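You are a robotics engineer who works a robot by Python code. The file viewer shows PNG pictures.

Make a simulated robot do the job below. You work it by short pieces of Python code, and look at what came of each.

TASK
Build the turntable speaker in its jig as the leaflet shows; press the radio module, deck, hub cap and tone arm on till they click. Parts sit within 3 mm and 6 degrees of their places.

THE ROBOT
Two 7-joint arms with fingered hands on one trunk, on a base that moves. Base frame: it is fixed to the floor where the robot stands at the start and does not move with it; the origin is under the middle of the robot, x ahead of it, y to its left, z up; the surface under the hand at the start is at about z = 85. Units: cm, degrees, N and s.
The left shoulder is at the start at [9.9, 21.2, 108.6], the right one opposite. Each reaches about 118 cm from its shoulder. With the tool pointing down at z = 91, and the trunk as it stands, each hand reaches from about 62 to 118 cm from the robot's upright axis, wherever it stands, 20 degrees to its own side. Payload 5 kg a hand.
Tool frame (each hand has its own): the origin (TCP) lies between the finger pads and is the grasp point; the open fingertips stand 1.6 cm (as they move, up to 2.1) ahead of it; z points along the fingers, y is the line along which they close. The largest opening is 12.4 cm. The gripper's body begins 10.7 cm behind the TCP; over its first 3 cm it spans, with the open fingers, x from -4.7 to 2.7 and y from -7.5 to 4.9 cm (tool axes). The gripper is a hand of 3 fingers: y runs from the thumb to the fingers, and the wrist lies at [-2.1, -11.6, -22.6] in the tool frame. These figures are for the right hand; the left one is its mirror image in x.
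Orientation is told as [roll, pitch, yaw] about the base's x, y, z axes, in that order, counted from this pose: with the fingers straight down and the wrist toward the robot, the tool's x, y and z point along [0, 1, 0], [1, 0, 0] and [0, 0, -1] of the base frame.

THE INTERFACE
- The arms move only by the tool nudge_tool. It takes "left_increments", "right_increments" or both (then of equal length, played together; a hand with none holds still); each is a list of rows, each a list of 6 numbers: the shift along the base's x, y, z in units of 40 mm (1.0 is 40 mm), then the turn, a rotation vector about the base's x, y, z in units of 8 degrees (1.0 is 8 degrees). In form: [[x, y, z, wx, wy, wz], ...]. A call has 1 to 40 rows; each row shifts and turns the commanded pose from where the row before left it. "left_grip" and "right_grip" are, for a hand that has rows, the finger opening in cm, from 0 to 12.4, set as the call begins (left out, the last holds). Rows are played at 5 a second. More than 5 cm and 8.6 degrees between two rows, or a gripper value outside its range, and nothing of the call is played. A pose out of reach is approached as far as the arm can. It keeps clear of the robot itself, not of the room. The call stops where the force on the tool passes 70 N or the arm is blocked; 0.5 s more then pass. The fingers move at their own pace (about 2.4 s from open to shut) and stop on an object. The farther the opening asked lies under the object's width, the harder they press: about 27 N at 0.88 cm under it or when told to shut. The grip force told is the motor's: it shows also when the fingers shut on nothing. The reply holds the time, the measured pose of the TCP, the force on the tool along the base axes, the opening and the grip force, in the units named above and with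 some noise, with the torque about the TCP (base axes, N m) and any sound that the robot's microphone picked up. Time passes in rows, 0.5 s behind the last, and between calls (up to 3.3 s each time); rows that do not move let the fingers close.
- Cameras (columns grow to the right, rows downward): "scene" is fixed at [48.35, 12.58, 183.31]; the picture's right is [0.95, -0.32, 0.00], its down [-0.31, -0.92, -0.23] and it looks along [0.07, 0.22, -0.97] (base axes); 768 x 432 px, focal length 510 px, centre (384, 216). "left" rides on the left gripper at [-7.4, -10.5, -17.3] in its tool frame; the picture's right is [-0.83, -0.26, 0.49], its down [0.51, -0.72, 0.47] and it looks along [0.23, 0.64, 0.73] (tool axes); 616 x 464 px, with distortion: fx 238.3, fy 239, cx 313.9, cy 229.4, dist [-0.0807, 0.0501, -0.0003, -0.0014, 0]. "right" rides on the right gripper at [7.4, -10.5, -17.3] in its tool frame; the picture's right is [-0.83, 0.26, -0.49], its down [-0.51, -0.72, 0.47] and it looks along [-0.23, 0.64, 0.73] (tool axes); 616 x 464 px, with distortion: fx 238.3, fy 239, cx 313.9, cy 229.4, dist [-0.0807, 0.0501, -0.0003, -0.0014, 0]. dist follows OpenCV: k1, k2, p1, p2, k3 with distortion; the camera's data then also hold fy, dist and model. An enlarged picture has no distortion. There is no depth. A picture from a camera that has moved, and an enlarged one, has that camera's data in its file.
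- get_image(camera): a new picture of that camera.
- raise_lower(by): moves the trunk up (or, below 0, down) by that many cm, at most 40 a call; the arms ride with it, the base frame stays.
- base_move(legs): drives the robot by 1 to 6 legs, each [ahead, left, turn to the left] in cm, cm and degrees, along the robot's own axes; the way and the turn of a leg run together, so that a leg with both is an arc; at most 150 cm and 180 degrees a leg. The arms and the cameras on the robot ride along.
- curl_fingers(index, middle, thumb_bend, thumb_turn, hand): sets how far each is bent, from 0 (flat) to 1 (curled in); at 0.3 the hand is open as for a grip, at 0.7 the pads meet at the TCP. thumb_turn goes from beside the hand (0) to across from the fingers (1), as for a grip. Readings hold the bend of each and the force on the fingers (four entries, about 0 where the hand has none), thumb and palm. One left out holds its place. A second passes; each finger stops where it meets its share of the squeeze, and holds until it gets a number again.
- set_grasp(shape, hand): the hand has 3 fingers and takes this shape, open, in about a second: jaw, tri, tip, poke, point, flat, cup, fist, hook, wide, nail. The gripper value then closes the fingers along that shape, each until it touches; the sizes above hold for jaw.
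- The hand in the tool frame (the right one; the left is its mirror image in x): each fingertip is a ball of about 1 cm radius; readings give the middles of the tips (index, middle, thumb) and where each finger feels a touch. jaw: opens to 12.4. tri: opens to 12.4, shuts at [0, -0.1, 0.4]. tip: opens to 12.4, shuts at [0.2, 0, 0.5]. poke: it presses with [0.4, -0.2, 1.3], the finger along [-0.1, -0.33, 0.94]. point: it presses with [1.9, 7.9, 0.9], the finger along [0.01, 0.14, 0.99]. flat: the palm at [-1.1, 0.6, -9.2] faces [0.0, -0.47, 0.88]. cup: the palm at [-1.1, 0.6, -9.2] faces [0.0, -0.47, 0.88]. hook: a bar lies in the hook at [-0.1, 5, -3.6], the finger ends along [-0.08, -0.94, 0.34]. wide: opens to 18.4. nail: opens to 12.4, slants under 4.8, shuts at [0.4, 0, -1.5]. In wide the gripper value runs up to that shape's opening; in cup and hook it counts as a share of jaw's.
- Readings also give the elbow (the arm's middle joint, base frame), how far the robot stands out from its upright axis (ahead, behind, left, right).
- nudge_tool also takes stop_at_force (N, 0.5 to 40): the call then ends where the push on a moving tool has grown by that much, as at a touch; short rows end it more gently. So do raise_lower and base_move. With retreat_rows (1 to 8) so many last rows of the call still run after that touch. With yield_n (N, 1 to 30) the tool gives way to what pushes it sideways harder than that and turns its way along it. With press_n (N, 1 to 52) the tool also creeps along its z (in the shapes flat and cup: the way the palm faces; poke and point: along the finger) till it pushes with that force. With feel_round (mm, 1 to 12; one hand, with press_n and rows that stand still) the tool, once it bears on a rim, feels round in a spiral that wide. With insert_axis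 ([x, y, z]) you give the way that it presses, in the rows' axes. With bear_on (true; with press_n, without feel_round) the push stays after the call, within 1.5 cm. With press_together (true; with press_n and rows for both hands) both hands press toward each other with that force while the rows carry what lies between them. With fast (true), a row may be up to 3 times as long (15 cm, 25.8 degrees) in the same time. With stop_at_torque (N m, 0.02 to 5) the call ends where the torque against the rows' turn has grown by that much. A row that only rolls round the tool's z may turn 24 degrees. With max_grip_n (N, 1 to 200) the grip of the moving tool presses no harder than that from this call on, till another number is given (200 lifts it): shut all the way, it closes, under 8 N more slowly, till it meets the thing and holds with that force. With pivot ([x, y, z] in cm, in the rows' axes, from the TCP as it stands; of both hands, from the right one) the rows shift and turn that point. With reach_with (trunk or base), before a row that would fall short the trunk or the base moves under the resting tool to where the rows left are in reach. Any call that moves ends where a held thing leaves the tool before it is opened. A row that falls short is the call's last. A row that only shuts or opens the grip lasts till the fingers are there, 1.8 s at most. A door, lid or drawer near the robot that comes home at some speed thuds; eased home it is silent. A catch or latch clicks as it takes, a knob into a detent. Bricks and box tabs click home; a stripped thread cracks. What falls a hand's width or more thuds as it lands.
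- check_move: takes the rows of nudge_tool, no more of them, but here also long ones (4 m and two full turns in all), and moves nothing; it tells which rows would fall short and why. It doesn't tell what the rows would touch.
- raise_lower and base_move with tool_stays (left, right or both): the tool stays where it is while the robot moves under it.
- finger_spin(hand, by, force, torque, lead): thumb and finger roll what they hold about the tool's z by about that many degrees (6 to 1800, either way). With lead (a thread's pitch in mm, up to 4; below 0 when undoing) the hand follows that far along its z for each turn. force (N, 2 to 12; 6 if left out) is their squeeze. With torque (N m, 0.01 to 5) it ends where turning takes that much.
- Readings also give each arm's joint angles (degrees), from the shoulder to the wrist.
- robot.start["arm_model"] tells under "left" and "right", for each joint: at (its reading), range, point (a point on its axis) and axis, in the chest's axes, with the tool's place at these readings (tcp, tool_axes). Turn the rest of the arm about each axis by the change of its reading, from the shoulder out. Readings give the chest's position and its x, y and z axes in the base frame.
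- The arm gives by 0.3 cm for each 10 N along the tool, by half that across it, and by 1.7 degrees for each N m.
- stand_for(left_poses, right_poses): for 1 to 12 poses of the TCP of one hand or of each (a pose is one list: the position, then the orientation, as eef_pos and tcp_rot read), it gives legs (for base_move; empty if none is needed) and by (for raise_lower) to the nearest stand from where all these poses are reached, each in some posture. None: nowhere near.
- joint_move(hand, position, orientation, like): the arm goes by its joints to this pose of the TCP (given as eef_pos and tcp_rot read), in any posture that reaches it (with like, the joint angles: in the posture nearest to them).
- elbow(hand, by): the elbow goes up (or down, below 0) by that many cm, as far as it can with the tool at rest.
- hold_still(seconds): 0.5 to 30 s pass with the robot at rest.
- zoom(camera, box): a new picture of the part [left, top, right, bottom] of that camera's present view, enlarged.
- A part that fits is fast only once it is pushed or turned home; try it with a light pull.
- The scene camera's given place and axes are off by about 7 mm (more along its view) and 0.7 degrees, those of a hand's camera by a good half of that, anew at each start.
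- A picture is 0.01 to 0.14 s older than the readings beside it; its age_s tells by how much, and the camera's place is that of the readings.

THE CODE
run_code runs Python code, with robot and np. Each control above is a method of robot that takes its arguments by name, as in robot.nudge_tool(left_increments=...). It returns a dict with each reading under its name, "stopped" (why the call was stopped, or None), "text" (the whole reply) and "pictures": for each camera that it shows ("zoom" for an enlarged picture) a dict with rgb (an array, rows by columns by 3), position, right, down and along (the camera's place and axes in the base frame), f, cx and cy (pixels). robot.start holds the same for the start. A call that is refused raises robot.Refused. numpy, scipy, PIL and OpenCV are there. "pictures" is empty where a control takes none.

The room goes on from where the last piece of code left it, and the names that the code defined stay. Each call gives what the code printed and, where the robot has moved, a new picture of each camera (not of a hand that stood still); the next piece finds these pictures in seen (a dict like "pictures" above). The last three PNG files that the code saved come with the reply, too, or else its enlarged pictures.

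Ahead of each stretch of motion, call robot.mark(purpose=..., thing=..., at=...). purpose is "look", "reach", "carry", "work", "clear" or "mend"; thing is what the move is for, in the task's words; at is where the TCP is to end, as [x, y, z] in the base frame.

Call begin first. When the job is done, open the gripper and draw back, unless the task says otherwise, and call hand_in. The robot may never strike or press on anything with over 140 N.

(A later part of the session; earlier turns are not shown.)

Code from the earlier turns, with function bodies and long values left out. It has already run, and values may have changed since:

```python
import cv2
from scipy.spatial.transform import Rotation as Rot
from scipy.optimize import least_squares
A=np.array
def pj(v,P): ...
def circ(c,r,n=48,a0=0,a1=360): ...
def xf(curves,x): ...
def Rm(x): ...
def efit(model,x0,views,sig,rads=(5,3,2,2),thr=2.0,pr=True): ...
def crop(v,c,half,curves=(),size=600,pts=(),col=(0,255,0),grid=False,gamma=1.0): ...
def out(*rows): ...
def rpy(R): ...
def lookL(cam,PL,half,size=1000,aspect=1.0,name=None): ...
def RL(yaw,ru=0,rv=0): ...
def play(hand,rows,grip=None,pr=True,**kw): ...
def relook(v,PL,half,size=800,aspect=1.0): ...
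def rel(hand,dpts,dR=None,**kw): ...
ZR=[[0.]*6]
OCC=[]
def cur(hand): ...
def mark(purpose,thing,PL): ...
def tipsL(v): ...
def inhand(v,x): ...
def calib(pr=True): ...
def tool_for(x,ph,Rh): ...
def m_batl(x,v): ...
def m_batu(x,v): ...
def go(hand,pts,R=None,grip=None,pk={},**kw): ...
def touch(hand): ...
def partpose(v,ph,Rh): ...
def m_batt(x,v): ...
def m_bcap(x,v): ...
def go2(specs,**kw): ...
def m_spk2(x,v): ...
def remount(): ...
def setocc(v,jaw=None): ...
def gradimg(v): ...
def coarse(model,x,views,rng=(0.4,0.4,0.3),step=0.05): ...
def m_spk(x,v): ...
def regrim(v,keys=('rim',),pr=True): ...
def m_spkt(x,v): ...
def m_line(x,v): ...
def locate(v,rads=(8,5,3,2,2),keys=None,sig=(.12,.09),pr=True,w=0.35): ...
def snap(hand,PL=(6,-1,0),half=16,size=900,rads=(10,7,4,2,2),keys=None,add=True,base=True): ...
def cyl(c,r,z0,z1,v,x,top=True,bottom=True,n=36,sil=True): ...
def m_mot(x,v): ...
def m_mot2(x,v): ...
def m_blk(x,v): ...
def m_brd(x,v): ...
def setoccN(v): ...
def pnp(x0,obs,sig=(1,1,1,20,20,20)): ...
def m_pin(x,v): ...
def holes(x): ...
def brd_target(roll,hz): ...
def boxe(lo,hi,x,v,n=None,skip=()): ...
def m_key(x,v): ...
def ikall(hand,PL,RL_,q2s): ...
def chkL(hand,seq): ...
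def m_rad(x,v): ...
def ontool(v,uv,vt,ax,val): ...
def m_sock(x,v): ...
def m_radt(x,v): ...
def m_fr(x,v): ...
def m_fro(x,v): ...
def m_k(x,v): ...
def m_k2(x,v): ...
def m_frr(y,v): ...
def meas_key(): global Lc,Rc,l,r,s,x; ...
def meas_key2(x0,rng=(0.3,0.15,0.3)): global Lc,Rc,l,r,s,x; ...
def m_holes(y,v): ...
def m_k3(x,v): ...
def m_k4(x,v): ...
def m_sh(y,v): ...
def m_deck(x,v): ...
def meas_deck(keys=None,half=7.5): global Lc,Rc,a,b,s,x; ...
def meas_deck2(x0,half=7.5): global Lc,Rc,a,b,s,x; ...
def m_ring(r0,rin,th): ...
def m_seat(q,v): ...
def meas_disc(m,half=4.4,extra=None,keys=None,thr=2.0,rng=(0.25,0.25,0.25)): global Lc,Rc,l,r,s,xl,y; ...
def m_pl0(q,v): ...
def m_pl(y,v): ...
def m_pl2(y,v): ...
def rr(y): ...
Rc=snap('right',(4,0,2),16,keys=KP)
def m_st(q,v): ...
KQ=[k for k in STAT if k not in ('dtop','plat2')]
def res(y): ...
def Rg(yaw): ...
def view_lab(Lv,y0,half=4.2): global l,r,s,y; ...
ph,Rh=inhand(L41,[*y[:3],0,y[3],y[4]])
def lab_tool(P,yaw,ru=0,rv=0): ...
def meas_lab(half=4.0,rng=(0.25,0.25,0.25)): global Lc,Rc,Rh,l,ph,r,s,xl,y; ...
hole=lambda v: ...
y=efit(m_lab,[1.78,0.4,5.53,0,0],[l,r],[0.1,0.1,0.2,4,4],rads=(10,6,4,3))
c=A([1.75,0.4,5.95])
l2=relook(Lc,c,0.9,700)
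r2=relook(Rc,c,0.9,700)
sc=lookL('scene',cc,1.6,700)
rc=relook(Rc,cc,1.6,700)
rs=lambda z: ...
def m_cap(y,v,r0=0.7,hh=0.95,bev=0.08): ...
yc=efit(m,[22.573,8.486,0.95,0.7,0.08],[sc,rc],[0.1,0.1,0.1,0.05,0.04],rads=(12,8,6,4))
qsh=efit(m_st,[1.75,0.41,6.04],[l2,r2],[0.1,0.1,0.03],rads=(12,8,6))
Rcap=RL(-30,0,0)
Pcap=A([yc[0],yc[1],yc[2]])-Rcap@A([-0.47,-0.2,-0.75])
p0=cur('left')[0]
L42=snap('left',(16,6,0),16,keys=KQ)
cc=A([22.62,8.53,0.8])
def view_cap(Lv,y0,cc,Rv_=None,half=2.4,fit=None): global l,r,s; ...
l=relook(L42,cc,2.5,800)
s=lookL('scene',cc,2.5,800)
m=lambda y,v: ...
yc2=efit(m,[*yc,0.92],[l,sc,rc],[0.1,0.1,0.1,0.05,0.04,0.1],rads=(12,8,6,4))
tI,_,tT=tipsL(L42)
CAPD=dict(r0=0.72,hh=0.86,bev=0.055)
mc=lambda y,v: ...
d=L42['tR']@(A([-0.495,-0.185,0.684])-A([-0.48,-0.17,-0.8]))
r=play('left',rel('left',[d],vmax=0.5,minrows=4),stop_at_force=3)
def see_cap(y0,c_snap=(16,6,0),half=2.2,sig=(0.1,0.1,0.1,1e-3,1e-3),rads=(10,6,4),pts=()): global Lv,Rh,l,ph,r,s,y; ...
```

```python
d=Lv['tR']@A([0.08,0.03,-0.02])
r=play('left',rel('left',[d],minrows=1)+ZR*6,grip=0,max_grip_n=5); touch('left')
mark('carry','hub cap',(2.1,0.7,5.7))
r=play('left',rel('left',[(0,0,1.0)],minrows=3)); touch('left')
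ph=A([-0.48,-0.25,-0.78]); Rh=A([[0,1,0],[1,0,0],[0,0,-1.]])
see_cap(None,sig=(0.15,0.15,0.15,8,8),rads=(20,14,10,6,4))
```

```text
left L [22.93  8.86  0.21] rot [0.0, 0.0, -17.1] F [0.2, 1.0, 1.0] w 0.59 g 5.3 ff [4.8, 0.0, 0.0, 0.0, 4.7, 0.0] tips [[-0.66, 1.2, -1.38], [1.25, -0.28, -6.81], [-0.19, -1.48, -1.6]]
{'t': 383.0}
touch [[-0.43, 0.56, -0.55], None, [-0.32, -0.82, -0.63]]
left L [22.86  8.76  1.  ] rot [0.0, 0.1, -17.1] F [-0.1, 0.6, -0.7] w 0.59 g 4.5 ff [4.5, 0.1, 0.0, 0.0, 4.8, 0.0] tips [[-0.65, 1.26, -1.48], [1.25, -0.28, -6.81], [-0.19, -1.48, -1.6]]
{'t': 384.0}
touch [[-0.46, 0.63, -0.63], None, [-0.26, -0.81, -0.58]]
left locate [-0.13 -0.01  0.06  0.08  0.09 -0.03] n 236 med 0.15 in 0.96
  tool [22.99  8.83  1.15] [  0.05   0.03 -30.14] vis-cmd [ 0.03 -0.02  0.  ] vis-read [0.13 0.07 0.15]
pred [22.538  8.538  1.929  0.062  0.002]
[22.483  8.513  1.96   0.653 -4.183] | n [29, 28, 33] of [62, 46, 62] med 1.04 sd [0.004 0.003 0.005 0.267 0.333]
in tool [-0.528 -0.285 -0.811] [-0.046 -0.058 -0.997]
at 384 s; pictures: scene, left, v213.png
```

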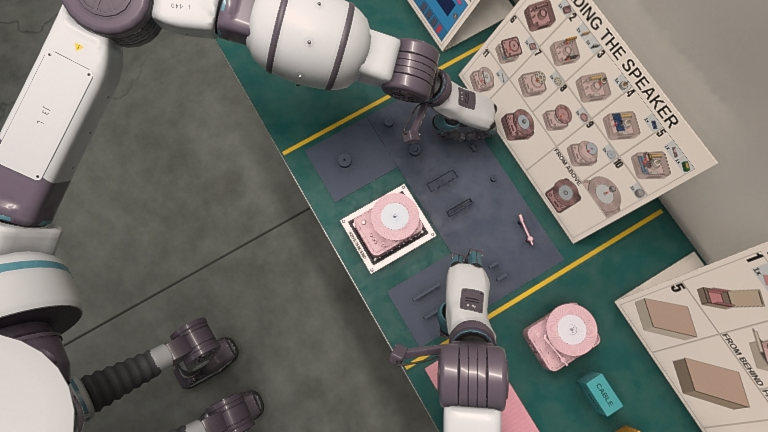

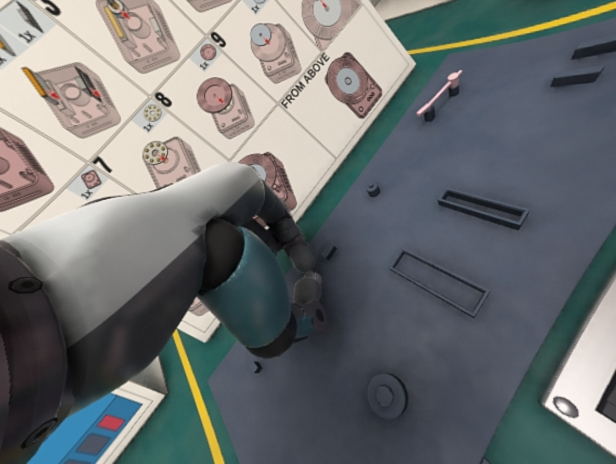

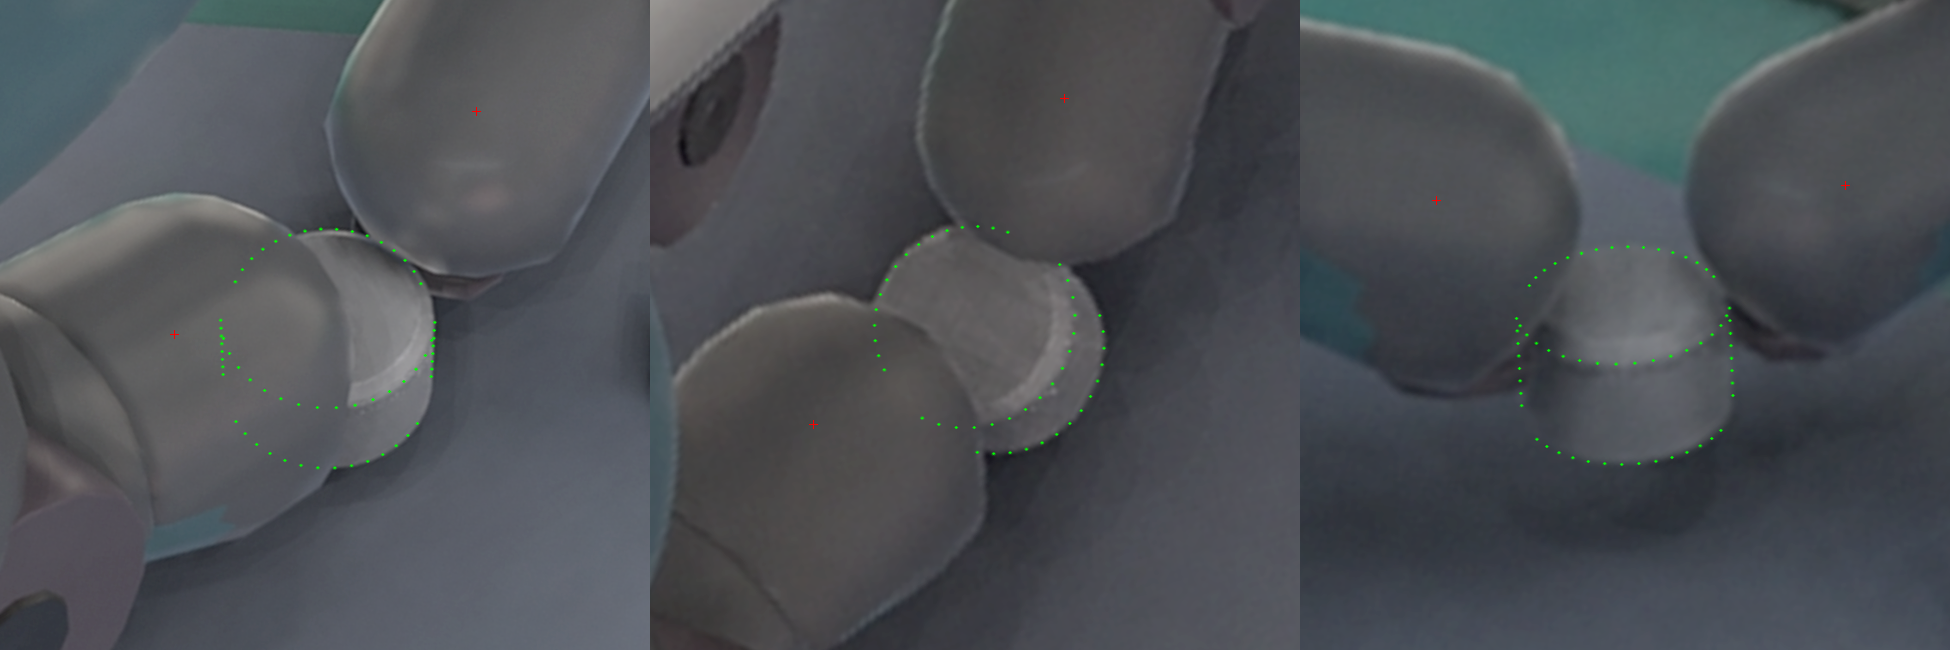

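```python
R=RL(-30,0,0); P=A([qsh[0],qsh[1],7.65])-R@A([-0.5,-0.26,-0.8])
p0=cur('left')[0]
r=go('left',[p0+A([-1.0,-0.4,3.5]),A([10,4,8.0]),P+A([0.8,0.3,0.9]),P],R,pk=dict(vmax=2.8,blend=2.5)); touch('left')
see_cap(None,c_snap=(4,2,2),sig=(0.15,0.15,0.15,8,8),rads=(20,14,10,6,4),pts=[[qsh[0],qsh[1],6.2]])
```

```text
left L [2.03 0.76 6.9 ] rot [0.0, 0.0, -17.1] F [-0.1, 0.5, -0.1] w 0.45 g 5.0 ff [3.7, 0.1, 0.0, 0.1, 4.3, 0.0] tips [[-0.57, 1.27, -1.31], [1.32, -0.35, -6.99], [-0.42, -1.5, -1.6]]
{'t': 386.9}
touch [[-0.62, 0.65, -0.57], None, [-0.43, -0.75, -0.6]]
left locate [-0.04  0.05  0.08  0.02  0.02  0.01] n 274 med 0.38 in 0.7
  tool [2.15 0.83 6.87] [  0.07   0.04 -30.13] vis-cmd [-0.04  0.14  0.02] vis-read [ 0.12  0.07 -0.03]
pred [ 1.635  0.514  7.678  0.677 -4.183]
[1.767 0.547 7.476 1.897 3.733] | n [14, 12, 37] of [62, 46, 62] med 0.95 sd [0.003 0.003 0.004 0.234 0.316]
in tool [-0.435 -0.187 -0.609] [ 0.005  0.072 -0.997]
at 387 s; pictures: scene, left, v214.png
```

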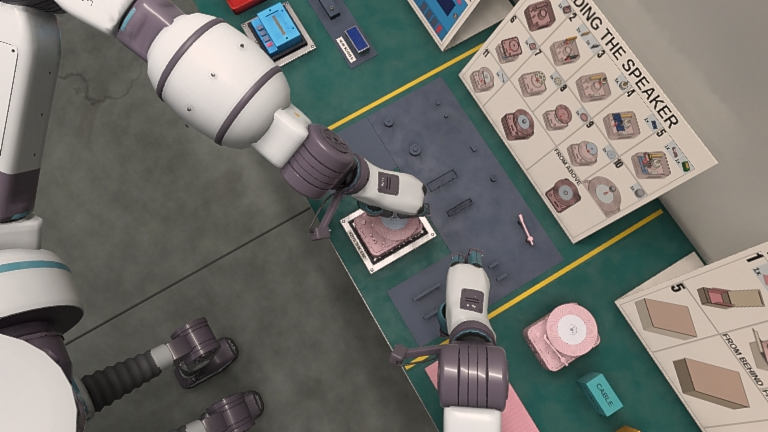

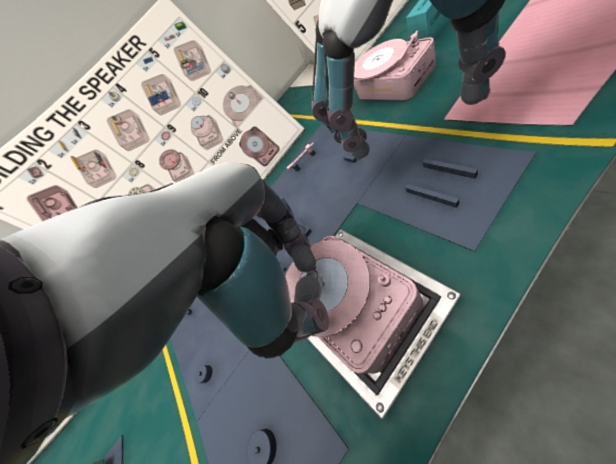

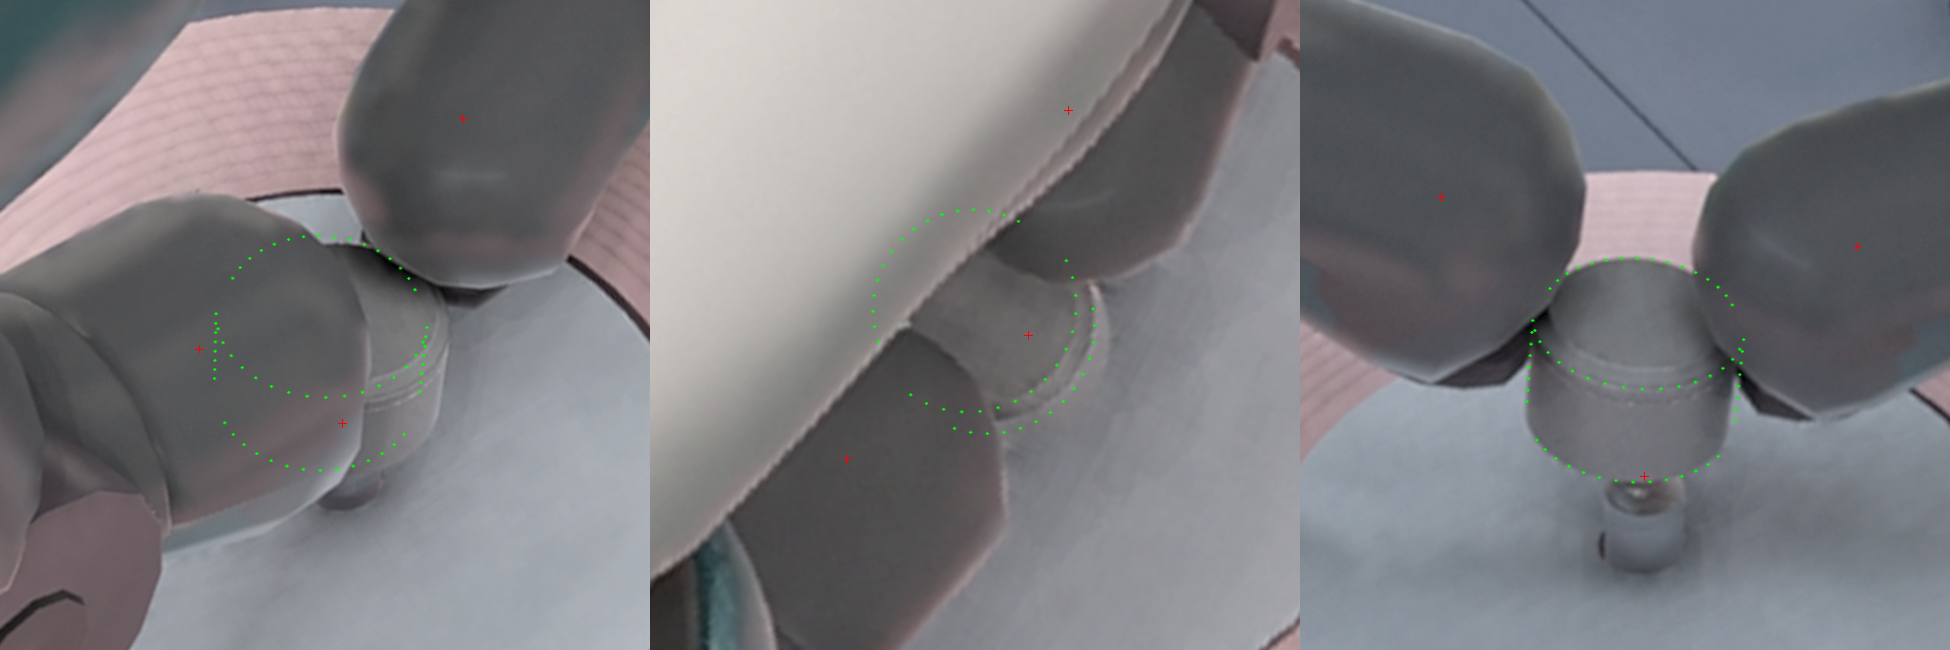

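```python
cc=A([1.72,0.42,7.1]); hf=1.25
l=relook(Lv,cc,hf+0.1,900); s=lookL('scene',cc,hf+0.1,900); r=relook(Rc,cc,hf+0.1,900)
def enh(v):
    w=dict(v); im=v['rgb'].astype(np.float32); im=cv2.GaussianBlur(im,(0,0),1.5); lo,hi=np.percentile(im,1),np.percentile(im,97); w['rgb']=np.clip((im-lo)/(hi-lo)*255,0,255).astype(np.uint8); return w
VV=[enh(crop(v,cc,hf,[],900)) for v in (l,r,s)]
out(VV[:2],[VV[2]])
```

```text
at 387 s; pictures: v215.png, v216.png
```

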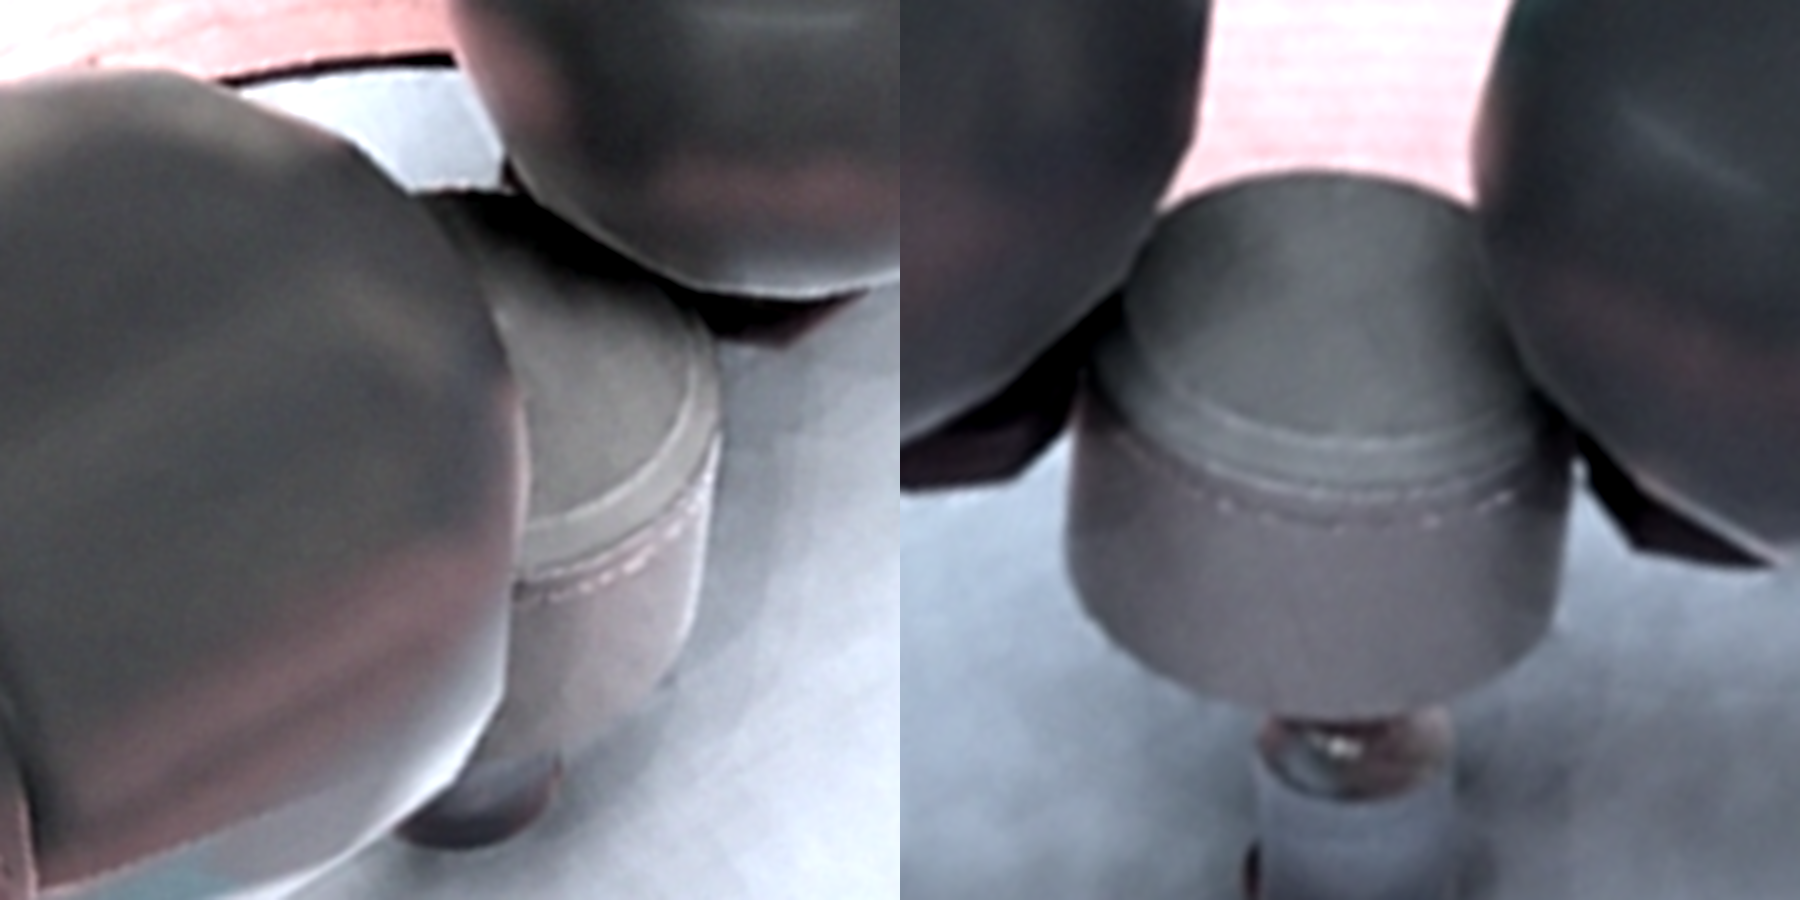

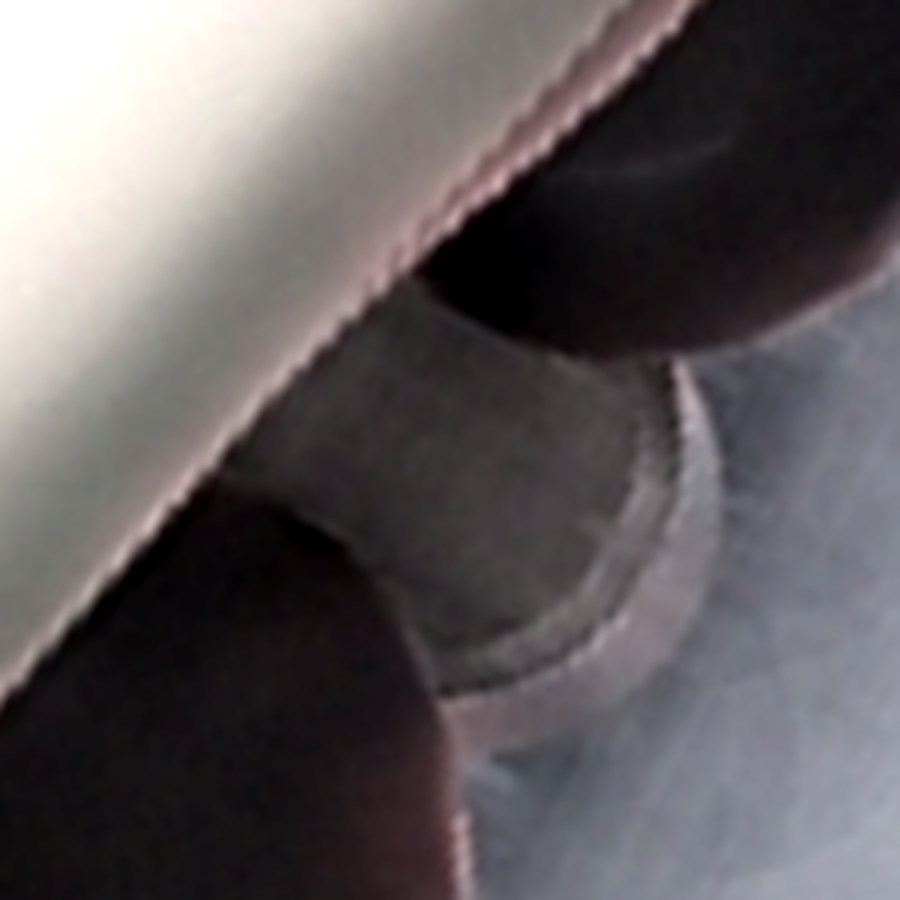

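```python
lv,rv_,sv=VV
R9=lambda ps:[(p[0]-900,p[1]) for p in ps]
obs={'top':[(rv_,p) for p in R9([(1170,207),(1230,181),(1320,169),(1400,179),(1470,208),(1128,300),(1165,370),(1250,422),(1360,441),(1450,430),(1505,402)])]+[(lv,p) for p in [(415,193),(500,192),(693,375),(668,440),(610,495),(535,524)]]+[(sv,p) for p in [(440,655),(520,628),(590,570),(628,490),(640,420)]],
 'mid':[(rv_,p) for p in R9([(1225,505),(1335,526),(1435,520),(1505,497)])]+[(lv,p) for p in [(555,597),(635,562),(690,510)]]+[(sv,p) for p in [(450,700),(560,668),(625,610),(672,520),(683,430)]],
 'bot':[(rv_,p) for p in R9([(1075,590),(1120,650),(1200,697),(1310,719),(1420,707),(1500,675),(1550,625)])]+[(lv,p) for p in [(690,635),(655,685),(580,742),(500,762)]]+[(sv,p) for p in [(722,490),(710,570),(665,655),(600,715),(520,750)]]}
def fitcap(obs,y0,dims=None):
    def res(z):
        rt,r0,hm,hh=z[5:] if dims is None else dims; x6=[*z[:3],0,z[3],z[4]]; o=[]
        for k,cu in (('top',circ([0,0,0],rt,360)),('mid',circ([0,0,-hm],r0,360)),('bot',circ([0,0,-hh],r0,360))):
            C=xf([cu],x6)[0]
            for v,p in obs.get(k,[]):
                q=pj(v,C); i=np.linalg.norm(q-A(p),axis=1).argmin(); t=q[(i+1)%359]-q[i-1]; t/=np.linalg.norm(t)+1e-9; o.append((A(p)-q[i])@A([-t[1],t[0]]))
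        if dims is None: o+=[(z[6]-0.71)*200,(z[8]-0.88)*60]
        return A(o)
    z0=list(y0)+([0.6,0.71,0.2,0.88] if dims is None else [])
    s_=least_squares(res,z0,diff_step=None,x_scale=[0.1,0.1,0.1,5,5]+([0.1]*4 if dims is None else []),jac='3-point',loss='soft_l1',f_scale=3)
    print(s_.x.round(3),'rms',np.sqrt(np.mean(s_.fun**2)).round(2)); return s_.x
z=fitcap(obs,[1.72,0.42,7.6,-3,3])
Rz=Rm([0,0,0,0,z[3],z[4]]); print('axis',Rz[:,2],'bottom centre',A(z[:3])-Rz[:,2]*z[8]); print(inhand(Lv,[*z[:3],0,z[3],z[4]]))
cur3=lambda z:xf([circ([0,0,0],z[5],30),circ([0,0,-z[7]],z[6],30),circ([0,0,-z[8]],z[6],30)],[*z[:3],0,z[3],z[4]])
out([crop(v,cc,hf,cur3(z),650) for v in (l,r,s)])
```

```text
[1.663 0.374 7.665 3.176 4.276 0.595 0.695 0.224 0.911] rms 5.75
axis [ 0.075 -0.055  0.996] bottom centre [1.595 0.424 6.757]
(array([-0.636, -0.19 , -0.798]), array([[ 0.502,  0.865, -0.009],
       [ 0.861, -0.5  ,  0.091],
       [ 0.074, -0.054, -0.996]]))
at 387 s; pictures: v217.png
```

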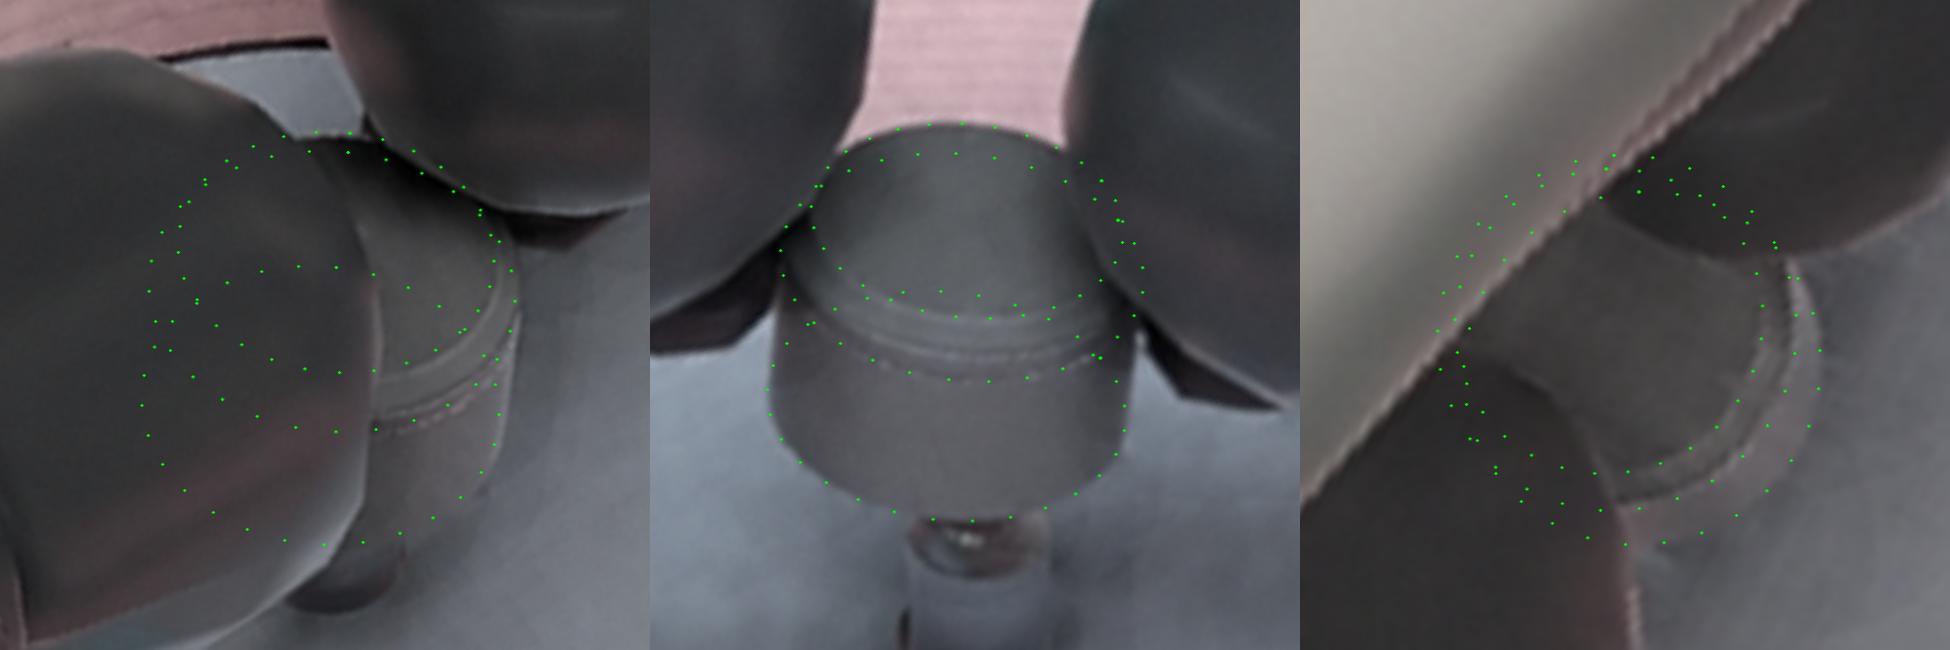

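```python
CD=z[5:].copy(); ph,Rh=inhand(Lv,[*z[:3],0,z[3],z[4]])
def mc(y,v):
    x6=[y[0],y[1],y[2],0,y[3],y[4]]; R=Rm(x6); cam=R.T@(v['p']-A(y[:3])); az=np.degrees(np.arctan2(cam[1],cam[0])); rt,r0,hm,hh=CD; r0=0.703
    o=[circ([0,0,-hh],r0,20,az-70,az+70)]
    if cam[2]/np.linalg.norm(cam)<0.9:
        o.append(circ([0,0,0],rt,14,az+140,az+220))
        for a in (az-89,az+89):
            p=A([np.cos(np.radians(a)),np.sin(np.radians(a)),0])*r0; o.append(A([p+A([0,0,-t]) for t in np.linspace(0.4,hh-0.05,8)]))
    else: o.append(circ([0,0,-hm],r0,16,az-70,az+70))
    return xf(o,x6)
def see_cap2(hf=1.4,sig=(0.08,0.08,0.08,2,2),rads=(12,8,6,4)):
    global l,s,r,y,Lv,ph,Rh,VV,cc,cb
    OCC.clear(); Lv=snap('left',(4,2,2),16,keys=KQ); setoccN(Lv)
    x=partpose(Lv,ph,Rh); y0=A([x[0],x[1],x[2],x[4],x[5]]); print('pred',y0)
    cc=A([1.72,0.4,y0[2]-0.55]); l=relook(Lv,cc,hf+0.1,700); s=lookL('scene',cc,hf+0.1,700); r=relook(Rc,cc,hf+0.1,700)
    y=efit(mc,y0,[l,s,r],sig,rads=rads); ph,Rh=inhand(Lv,[*y[:3],0,y[3],y[4]]); cb=A(y[:3])-Rm([0,0,0,0,y[3],y[4]])[:,2]*CD[3]; print('in tool',ph,Rh[:,2],'mouth',cb)
    VV=[enh(crop(v,cc,hf,[],650)) for v in (l,r,s)]
    out([crop(v,cc,hf,mc(y,v),650) for v in VV])
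P,R=lab_tool([qsh[0],qsh[1],6.38+CD[3]],-30); print(P,rpy(R))
r=go('left',[P],R,pk=dict(vmax=0.3,wmax=2.0,minrows=3)); touch('left')
see_cap2()
```

```text
[2.255 0.805 6.509] [ -0.529  -5.248 -29.976]
left L [2.29 0.6  6.58] rot [-0.6, -5.3, -16.6] F [0.8, -0.2, 0.0] w 0.54 g 5.6 ff [5.1, 0.0, 0.1, 0.0, 5.6, 0.1] tips [[-0.6, 1.3, -1.36], [1.32, -0.35, -6.99], [-0.42, -1.5, -1.6]]
{'t': 388.1}
touch [[-0.52, 0.53, -0.46], None, [-0.42, -0.84, -0.6]]
left locate [ 0.05  0.27  0.17  0.01 -0.03  0.  ] n 272 med 0.32 in 0.78
  tool [2.4  0.83 6.51] [ -0.55  -5.26 -29.67] vis-cmd [0.14 0.02 0.  ] vis-read [ 0.1   0.23 -0.07]
pred [ 1.856  0.412  7.294 -0.02   0.002]
[ 1.818  0.463  7.302 -4.164 -5.037] | n [19, 8, 39] of [50, 36, 50] med 0.96 sd [0.006 0.004 0.003 0.322 0.538]
in tool [-0.611 -0.248 -0.811] [ 0.01  -0.021 -1.   ] mouth [1.898 0.396 6.396]
at 388 s; pictures: scene, left, v218.png
```

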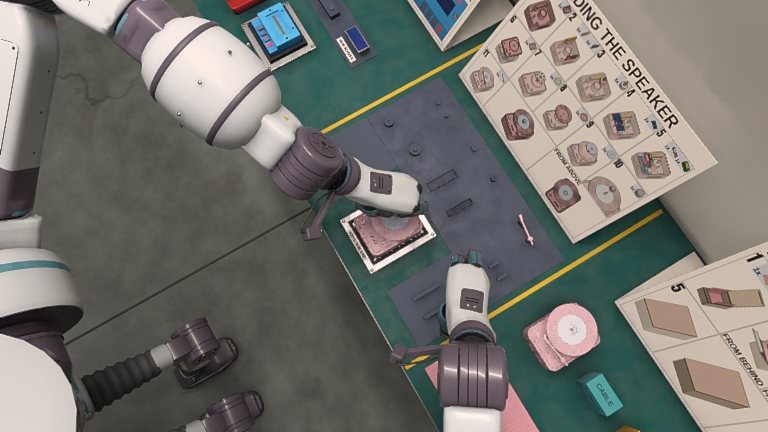

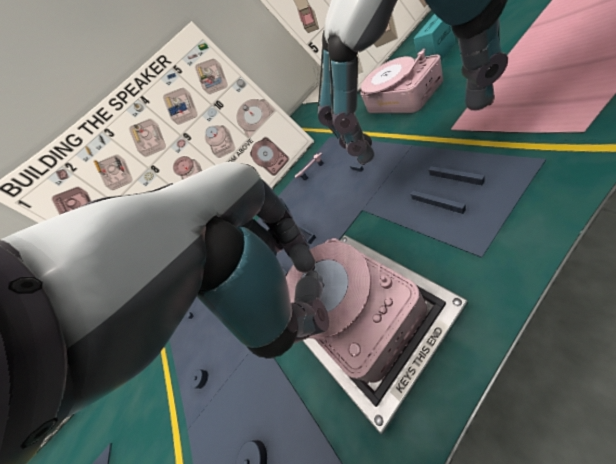

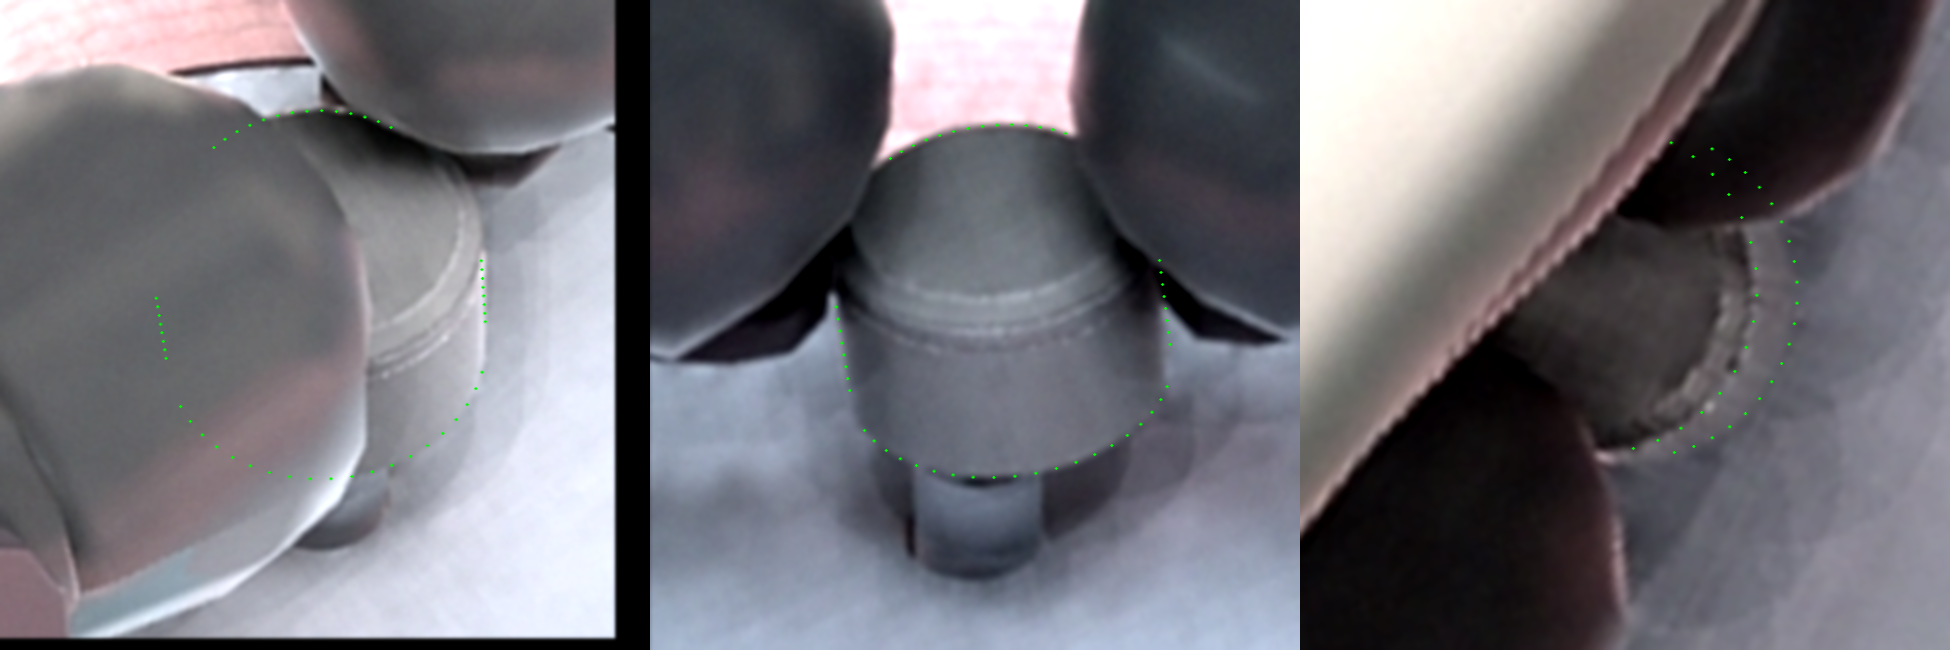

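```python
Rh_meas=Rh.copy(); ph_meas=ph.copy()
nt=A([0.005,0.01,-1]); nt/=np.linalg.norm(nt)
R0_=RL(-30,0,0); a=R0_@nt; ax=np.cross(a,[0,0,1]); R=Rot.from_rotvec(ax).as_matrix()@R0_
mouth_t=ph-Rh[:,2]*CD[3]; print(mouth_t)
P=A([qsh[0]+0.04,qsh[1],6.3])-R@mouth_t
r=go('left',[P],R,pk=dict(vmax=0.3,wmax=2.0,minrows=3),stop_at_force=3); touch('left')
see_cap2(sig=(0.08,0.08,0.08,3,3))
```

```text
[-0.62  -0.229  0.1  ]
left L [2.07 0.65 6.42] rot [0.1, -0.7, -16.8] F [0.1, -0.9, -0.5] w 0.54 g 4.6 ff [5.2, 0.0, 0.0, 0.0, 5.5, 0.0] tips [[-0.6, 1.3, -1.36], [1.32, -0.35, -6.99], [-0.42, -1.5, -1.6]]
{'t': 389.3}
touch [[-0.44, 0.54, -0.5], None, [-0.37, -0.8, -0.64]]
left locate [-0.09  0.08  0.06  0.05  0.09  0.01] n 252 med 0.36 in 0.73
  tool [2.22 0.71 6.41] [  0.18  -0.69 -29.79] vis-cmd [-0.05 -0.11  0.01] vis-read [ 0.15  0.06 -0.  ]
pred [ 1.687  0.303  7.22  -1.274 -1.423]
[1.687 0.277 7.24  0.424 0.316] | n [19, 5, 40] of [50, 36, 50] med 0.72 sd [0.005 0.003 0.003 0.261 0.405]
in tool [-0.634 -0.235 -0.831] [-0.001  0.02  -1.   ] mouth [1.682 0.284 6.329]
at 389 s; pictures: scene, left, v219.png
```

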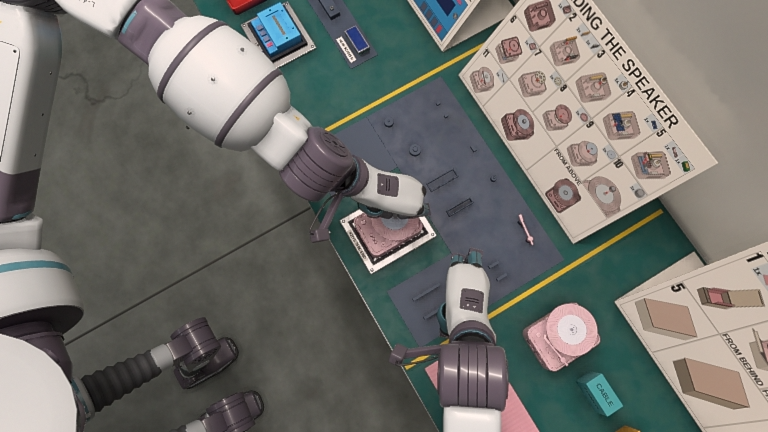

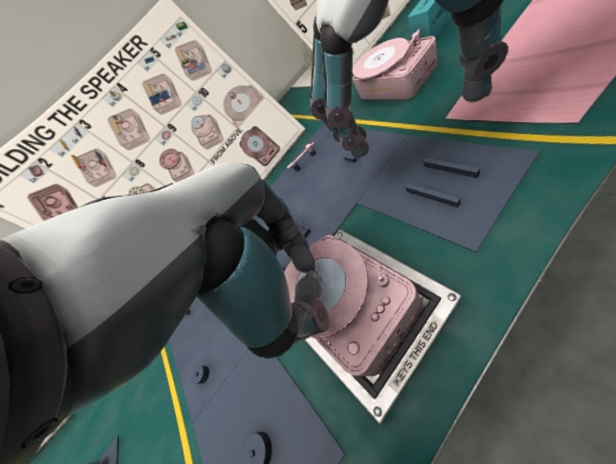

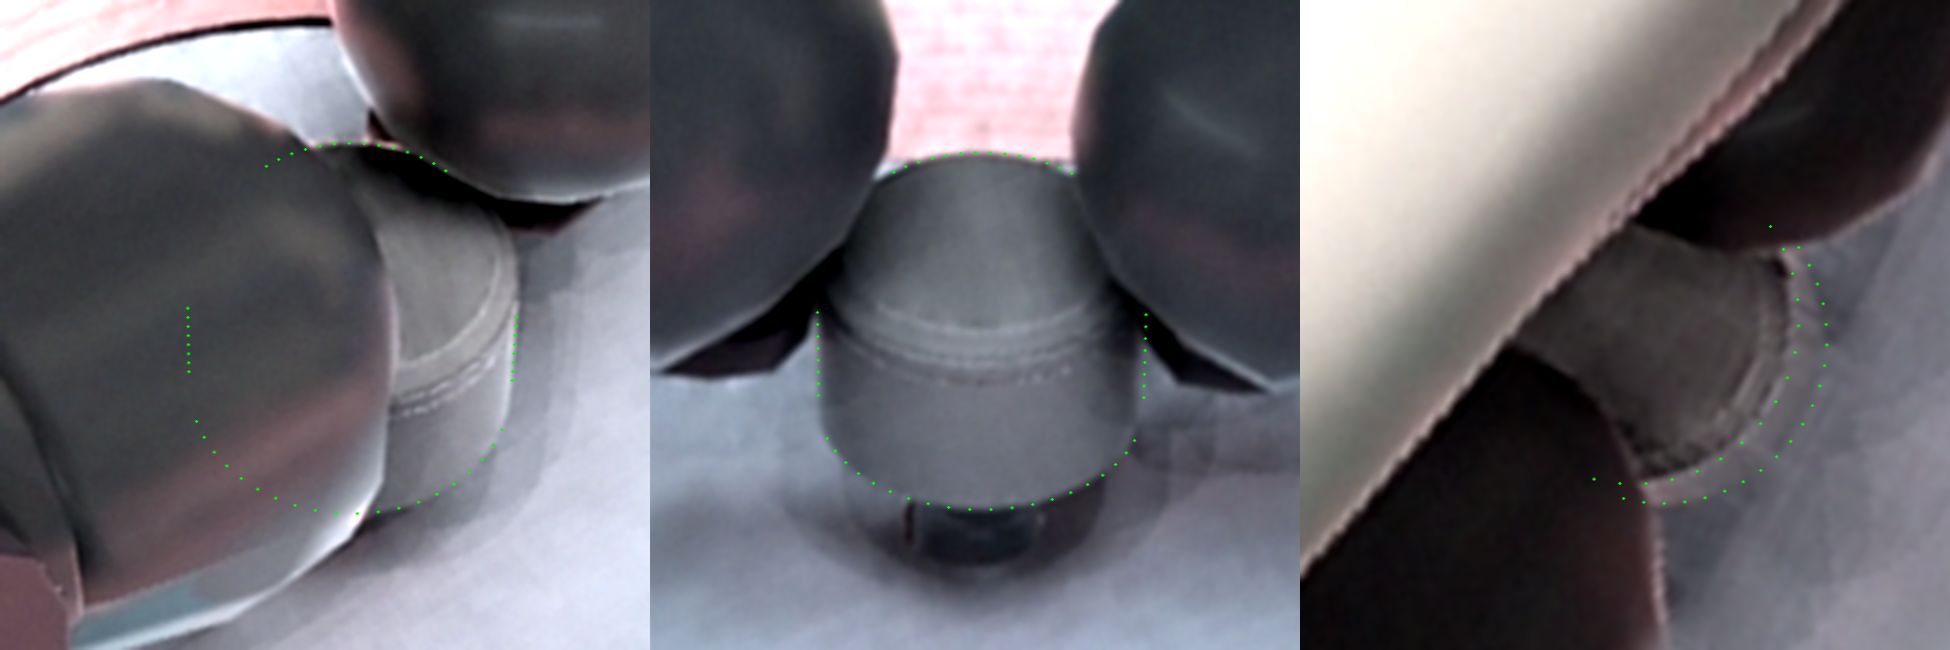

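```python
d=A([0.03,0.095,0])
r=play('left',rel('left',[d,d+A([0,0,-0.6])],vmax=0.15,minrows=3,blend=0.04),stop_at_force=3); touch('left')
see_cap2(sig=(0.08,0.08,0.08,3,3))
```

```text
left L [2.12 0.79 5.9 ] rot [0.2, -0.7, -16.8] F [0.0, -0.4, 0.3] w 0.55 g 4.6 ff [5.4, 0.0, 0.0, 0.0, 5.9, 0.0] tips [[-0.6, 1.3, -1.36], [1.32, -0.35, -6.99], [-0.3, -1.5, -1.65]]
{'t': 390.7}
touch [[-0.53, 0.6, -0.58], None, [-0.37, -0.77, -0.63]]
left locate [-0.02  0.02  0.06  0.06  0.04 -0.  ] n 256 med 0.32 in 0.68
  tool [2.3  0.8  5.83] [  0.19  -0.72 -29.8 ] vis-cmd [0.05 0.   0.02] vis-read [ 0.18  0.01 -0.07]
pred [1.767 0.372 6.66  0.424 0.282]
[ 1.784  0.419  6.677 -0.851  1.029] | n [21, 17, 39] of [50, 36, 50] med 0.89 sd [0.005 0.003 0.003 0.287 0.346]
in tool [-0.585 -0.243 -0.847] [ 0.025  0.021 -0.999] mouth [1.768 0.405 5.765]
at 391 s; pictures: scene, left, v220.png
```

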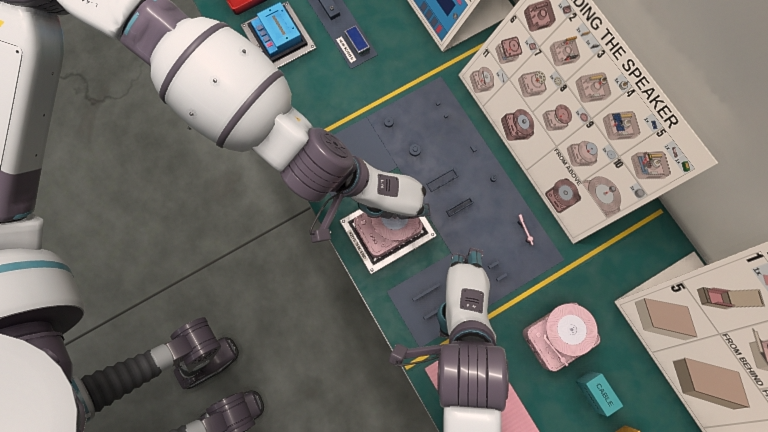

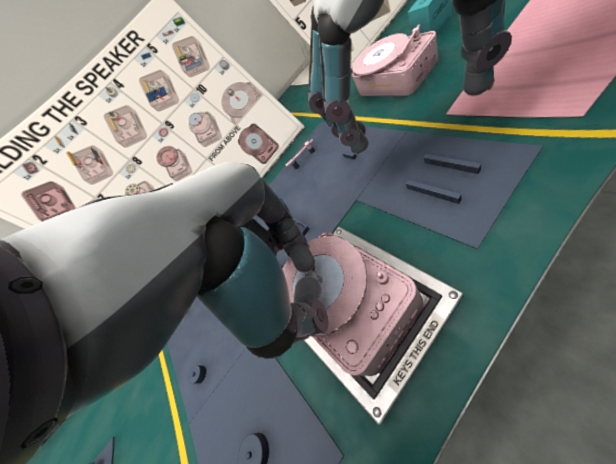

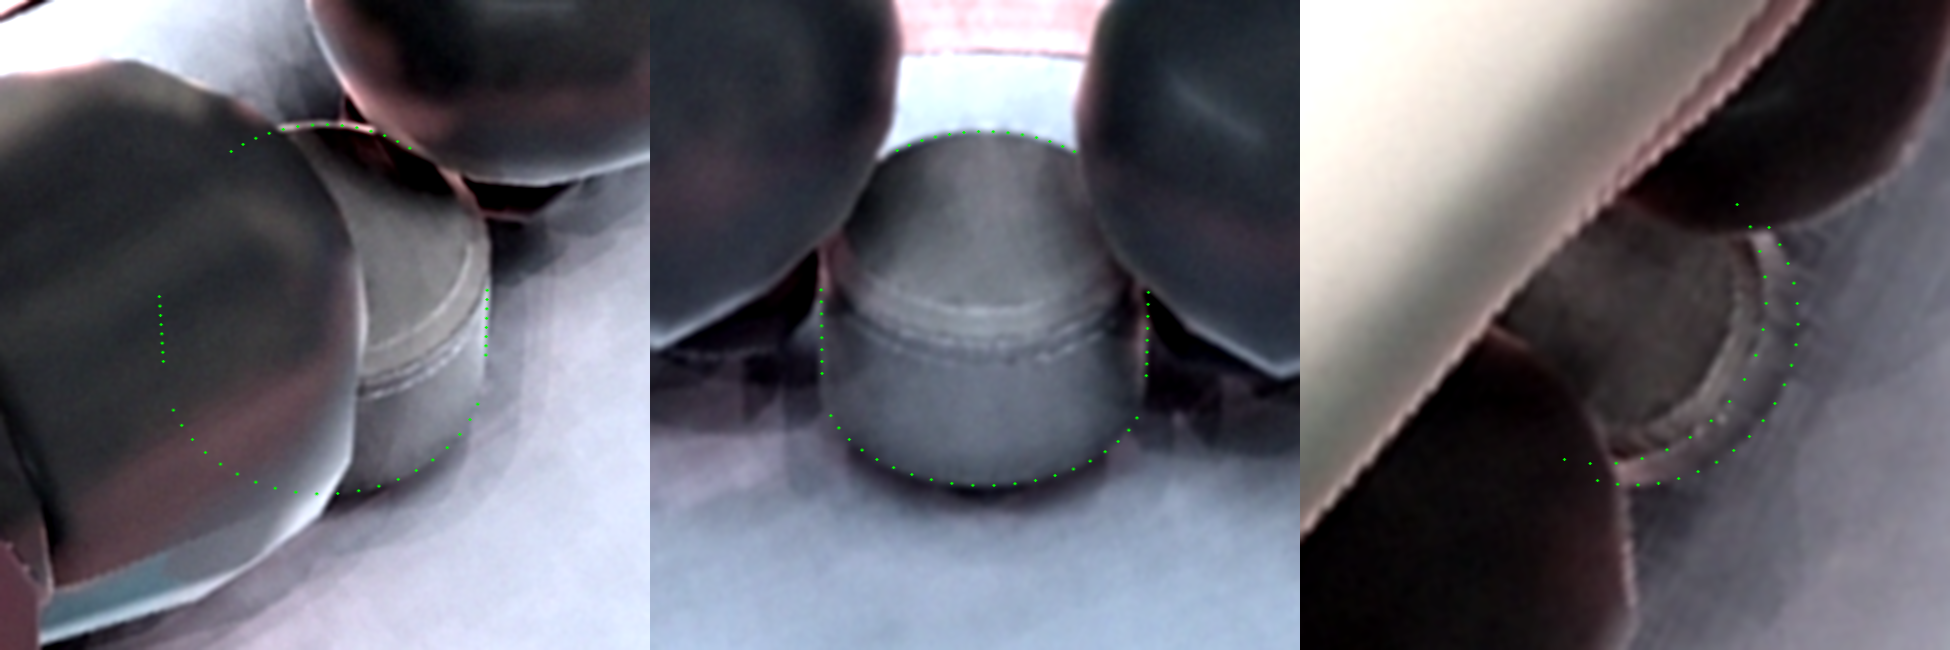

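```python
mark('work','hub cap',(2.26,0.79,5.6))
rows=rel('left',[(-0.03,0,-0.75)],vmax=0.12,minrows=6)
r=play('left',rows,grip=0,max_grip_n=9,stop_at_force=9); touch('left'); print(r['text'][:300]); print(r.get('heard'))
see_cap2(sig=(0.08,0.08,0.2,3,3),rads=(25,16,12,8,6,4))
```

```text
left L [2.06 0.85 5.64] rot [0.1, -0.7, -16.8] F [0.0, -1.3, 1.2] w 0.48 g 9.1 ff [9.0, 0.0, 0.0, 0.1, 8.4, 0.1] tips [[-0.6, 1.3, -1.36], [1.3, -0.34, -7.11], [-0.25, -1.53, -1.69]]
{'stopped': "stopped in row 8 (left hand): the force on the tool changed by as much as was asked; the commanded pose now lies on the row's line, as far along as the tool got", 't': 392.7, 'heard': 'snap', 'stopped in row 8 (left hand)': "the force on the tool changed by as much as was asked; the commanded pose now lies on the row's line, as far along as the tool got"}
touch [[-0.45, 0.51, -0.63], None, [-0.28, -0.85, -0.59]]
t: 392.7
left_eef_pos: [56.51, 32.78, 90.71]
left_tcp_rot: [0.1, -0.7, -16.8]
left_wrist_force: [0.0, -1.3, 1.2]
left_ft_torque: [0.01, 0.0, -0.02]
left_width: 0.48
left_grasp_force: 9.1
left_shape: nail
left_bend: [0.74, 1.0, 0.5, 1.0]
left_finger forces: [9.0, 0.0, 0.0, 0.1, 8.4, 0.1]
left_fingert
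snap
left locate [ 0.02  0.04  0.02  0.1   0.08 -0.04] n 256 med 0.33 in 0.7
  tool [2.28 0.78 5.66] [  0.16  -0.74 -29.8 ] vis-cmd [ 0.22 -0.06  0.02] vis-read [ 0.22 -0.06  0.02]
pred [ 1.772  0.4    6.501 -0.89   1.028]
[ 1.701  0.445  6.535 -0.545 -0.449] | n [24, 13, 43] of [50, 36, 50] med 0.98 sd [0.004 0.003 0.002 0.316 0.402]
in tool [-0.581 -0.326 -0.882] [ 0.007  0.001 -1.   ] mouth [1.709 0.436 5.623]
at 393 s; pictures: scene, v221.png
```

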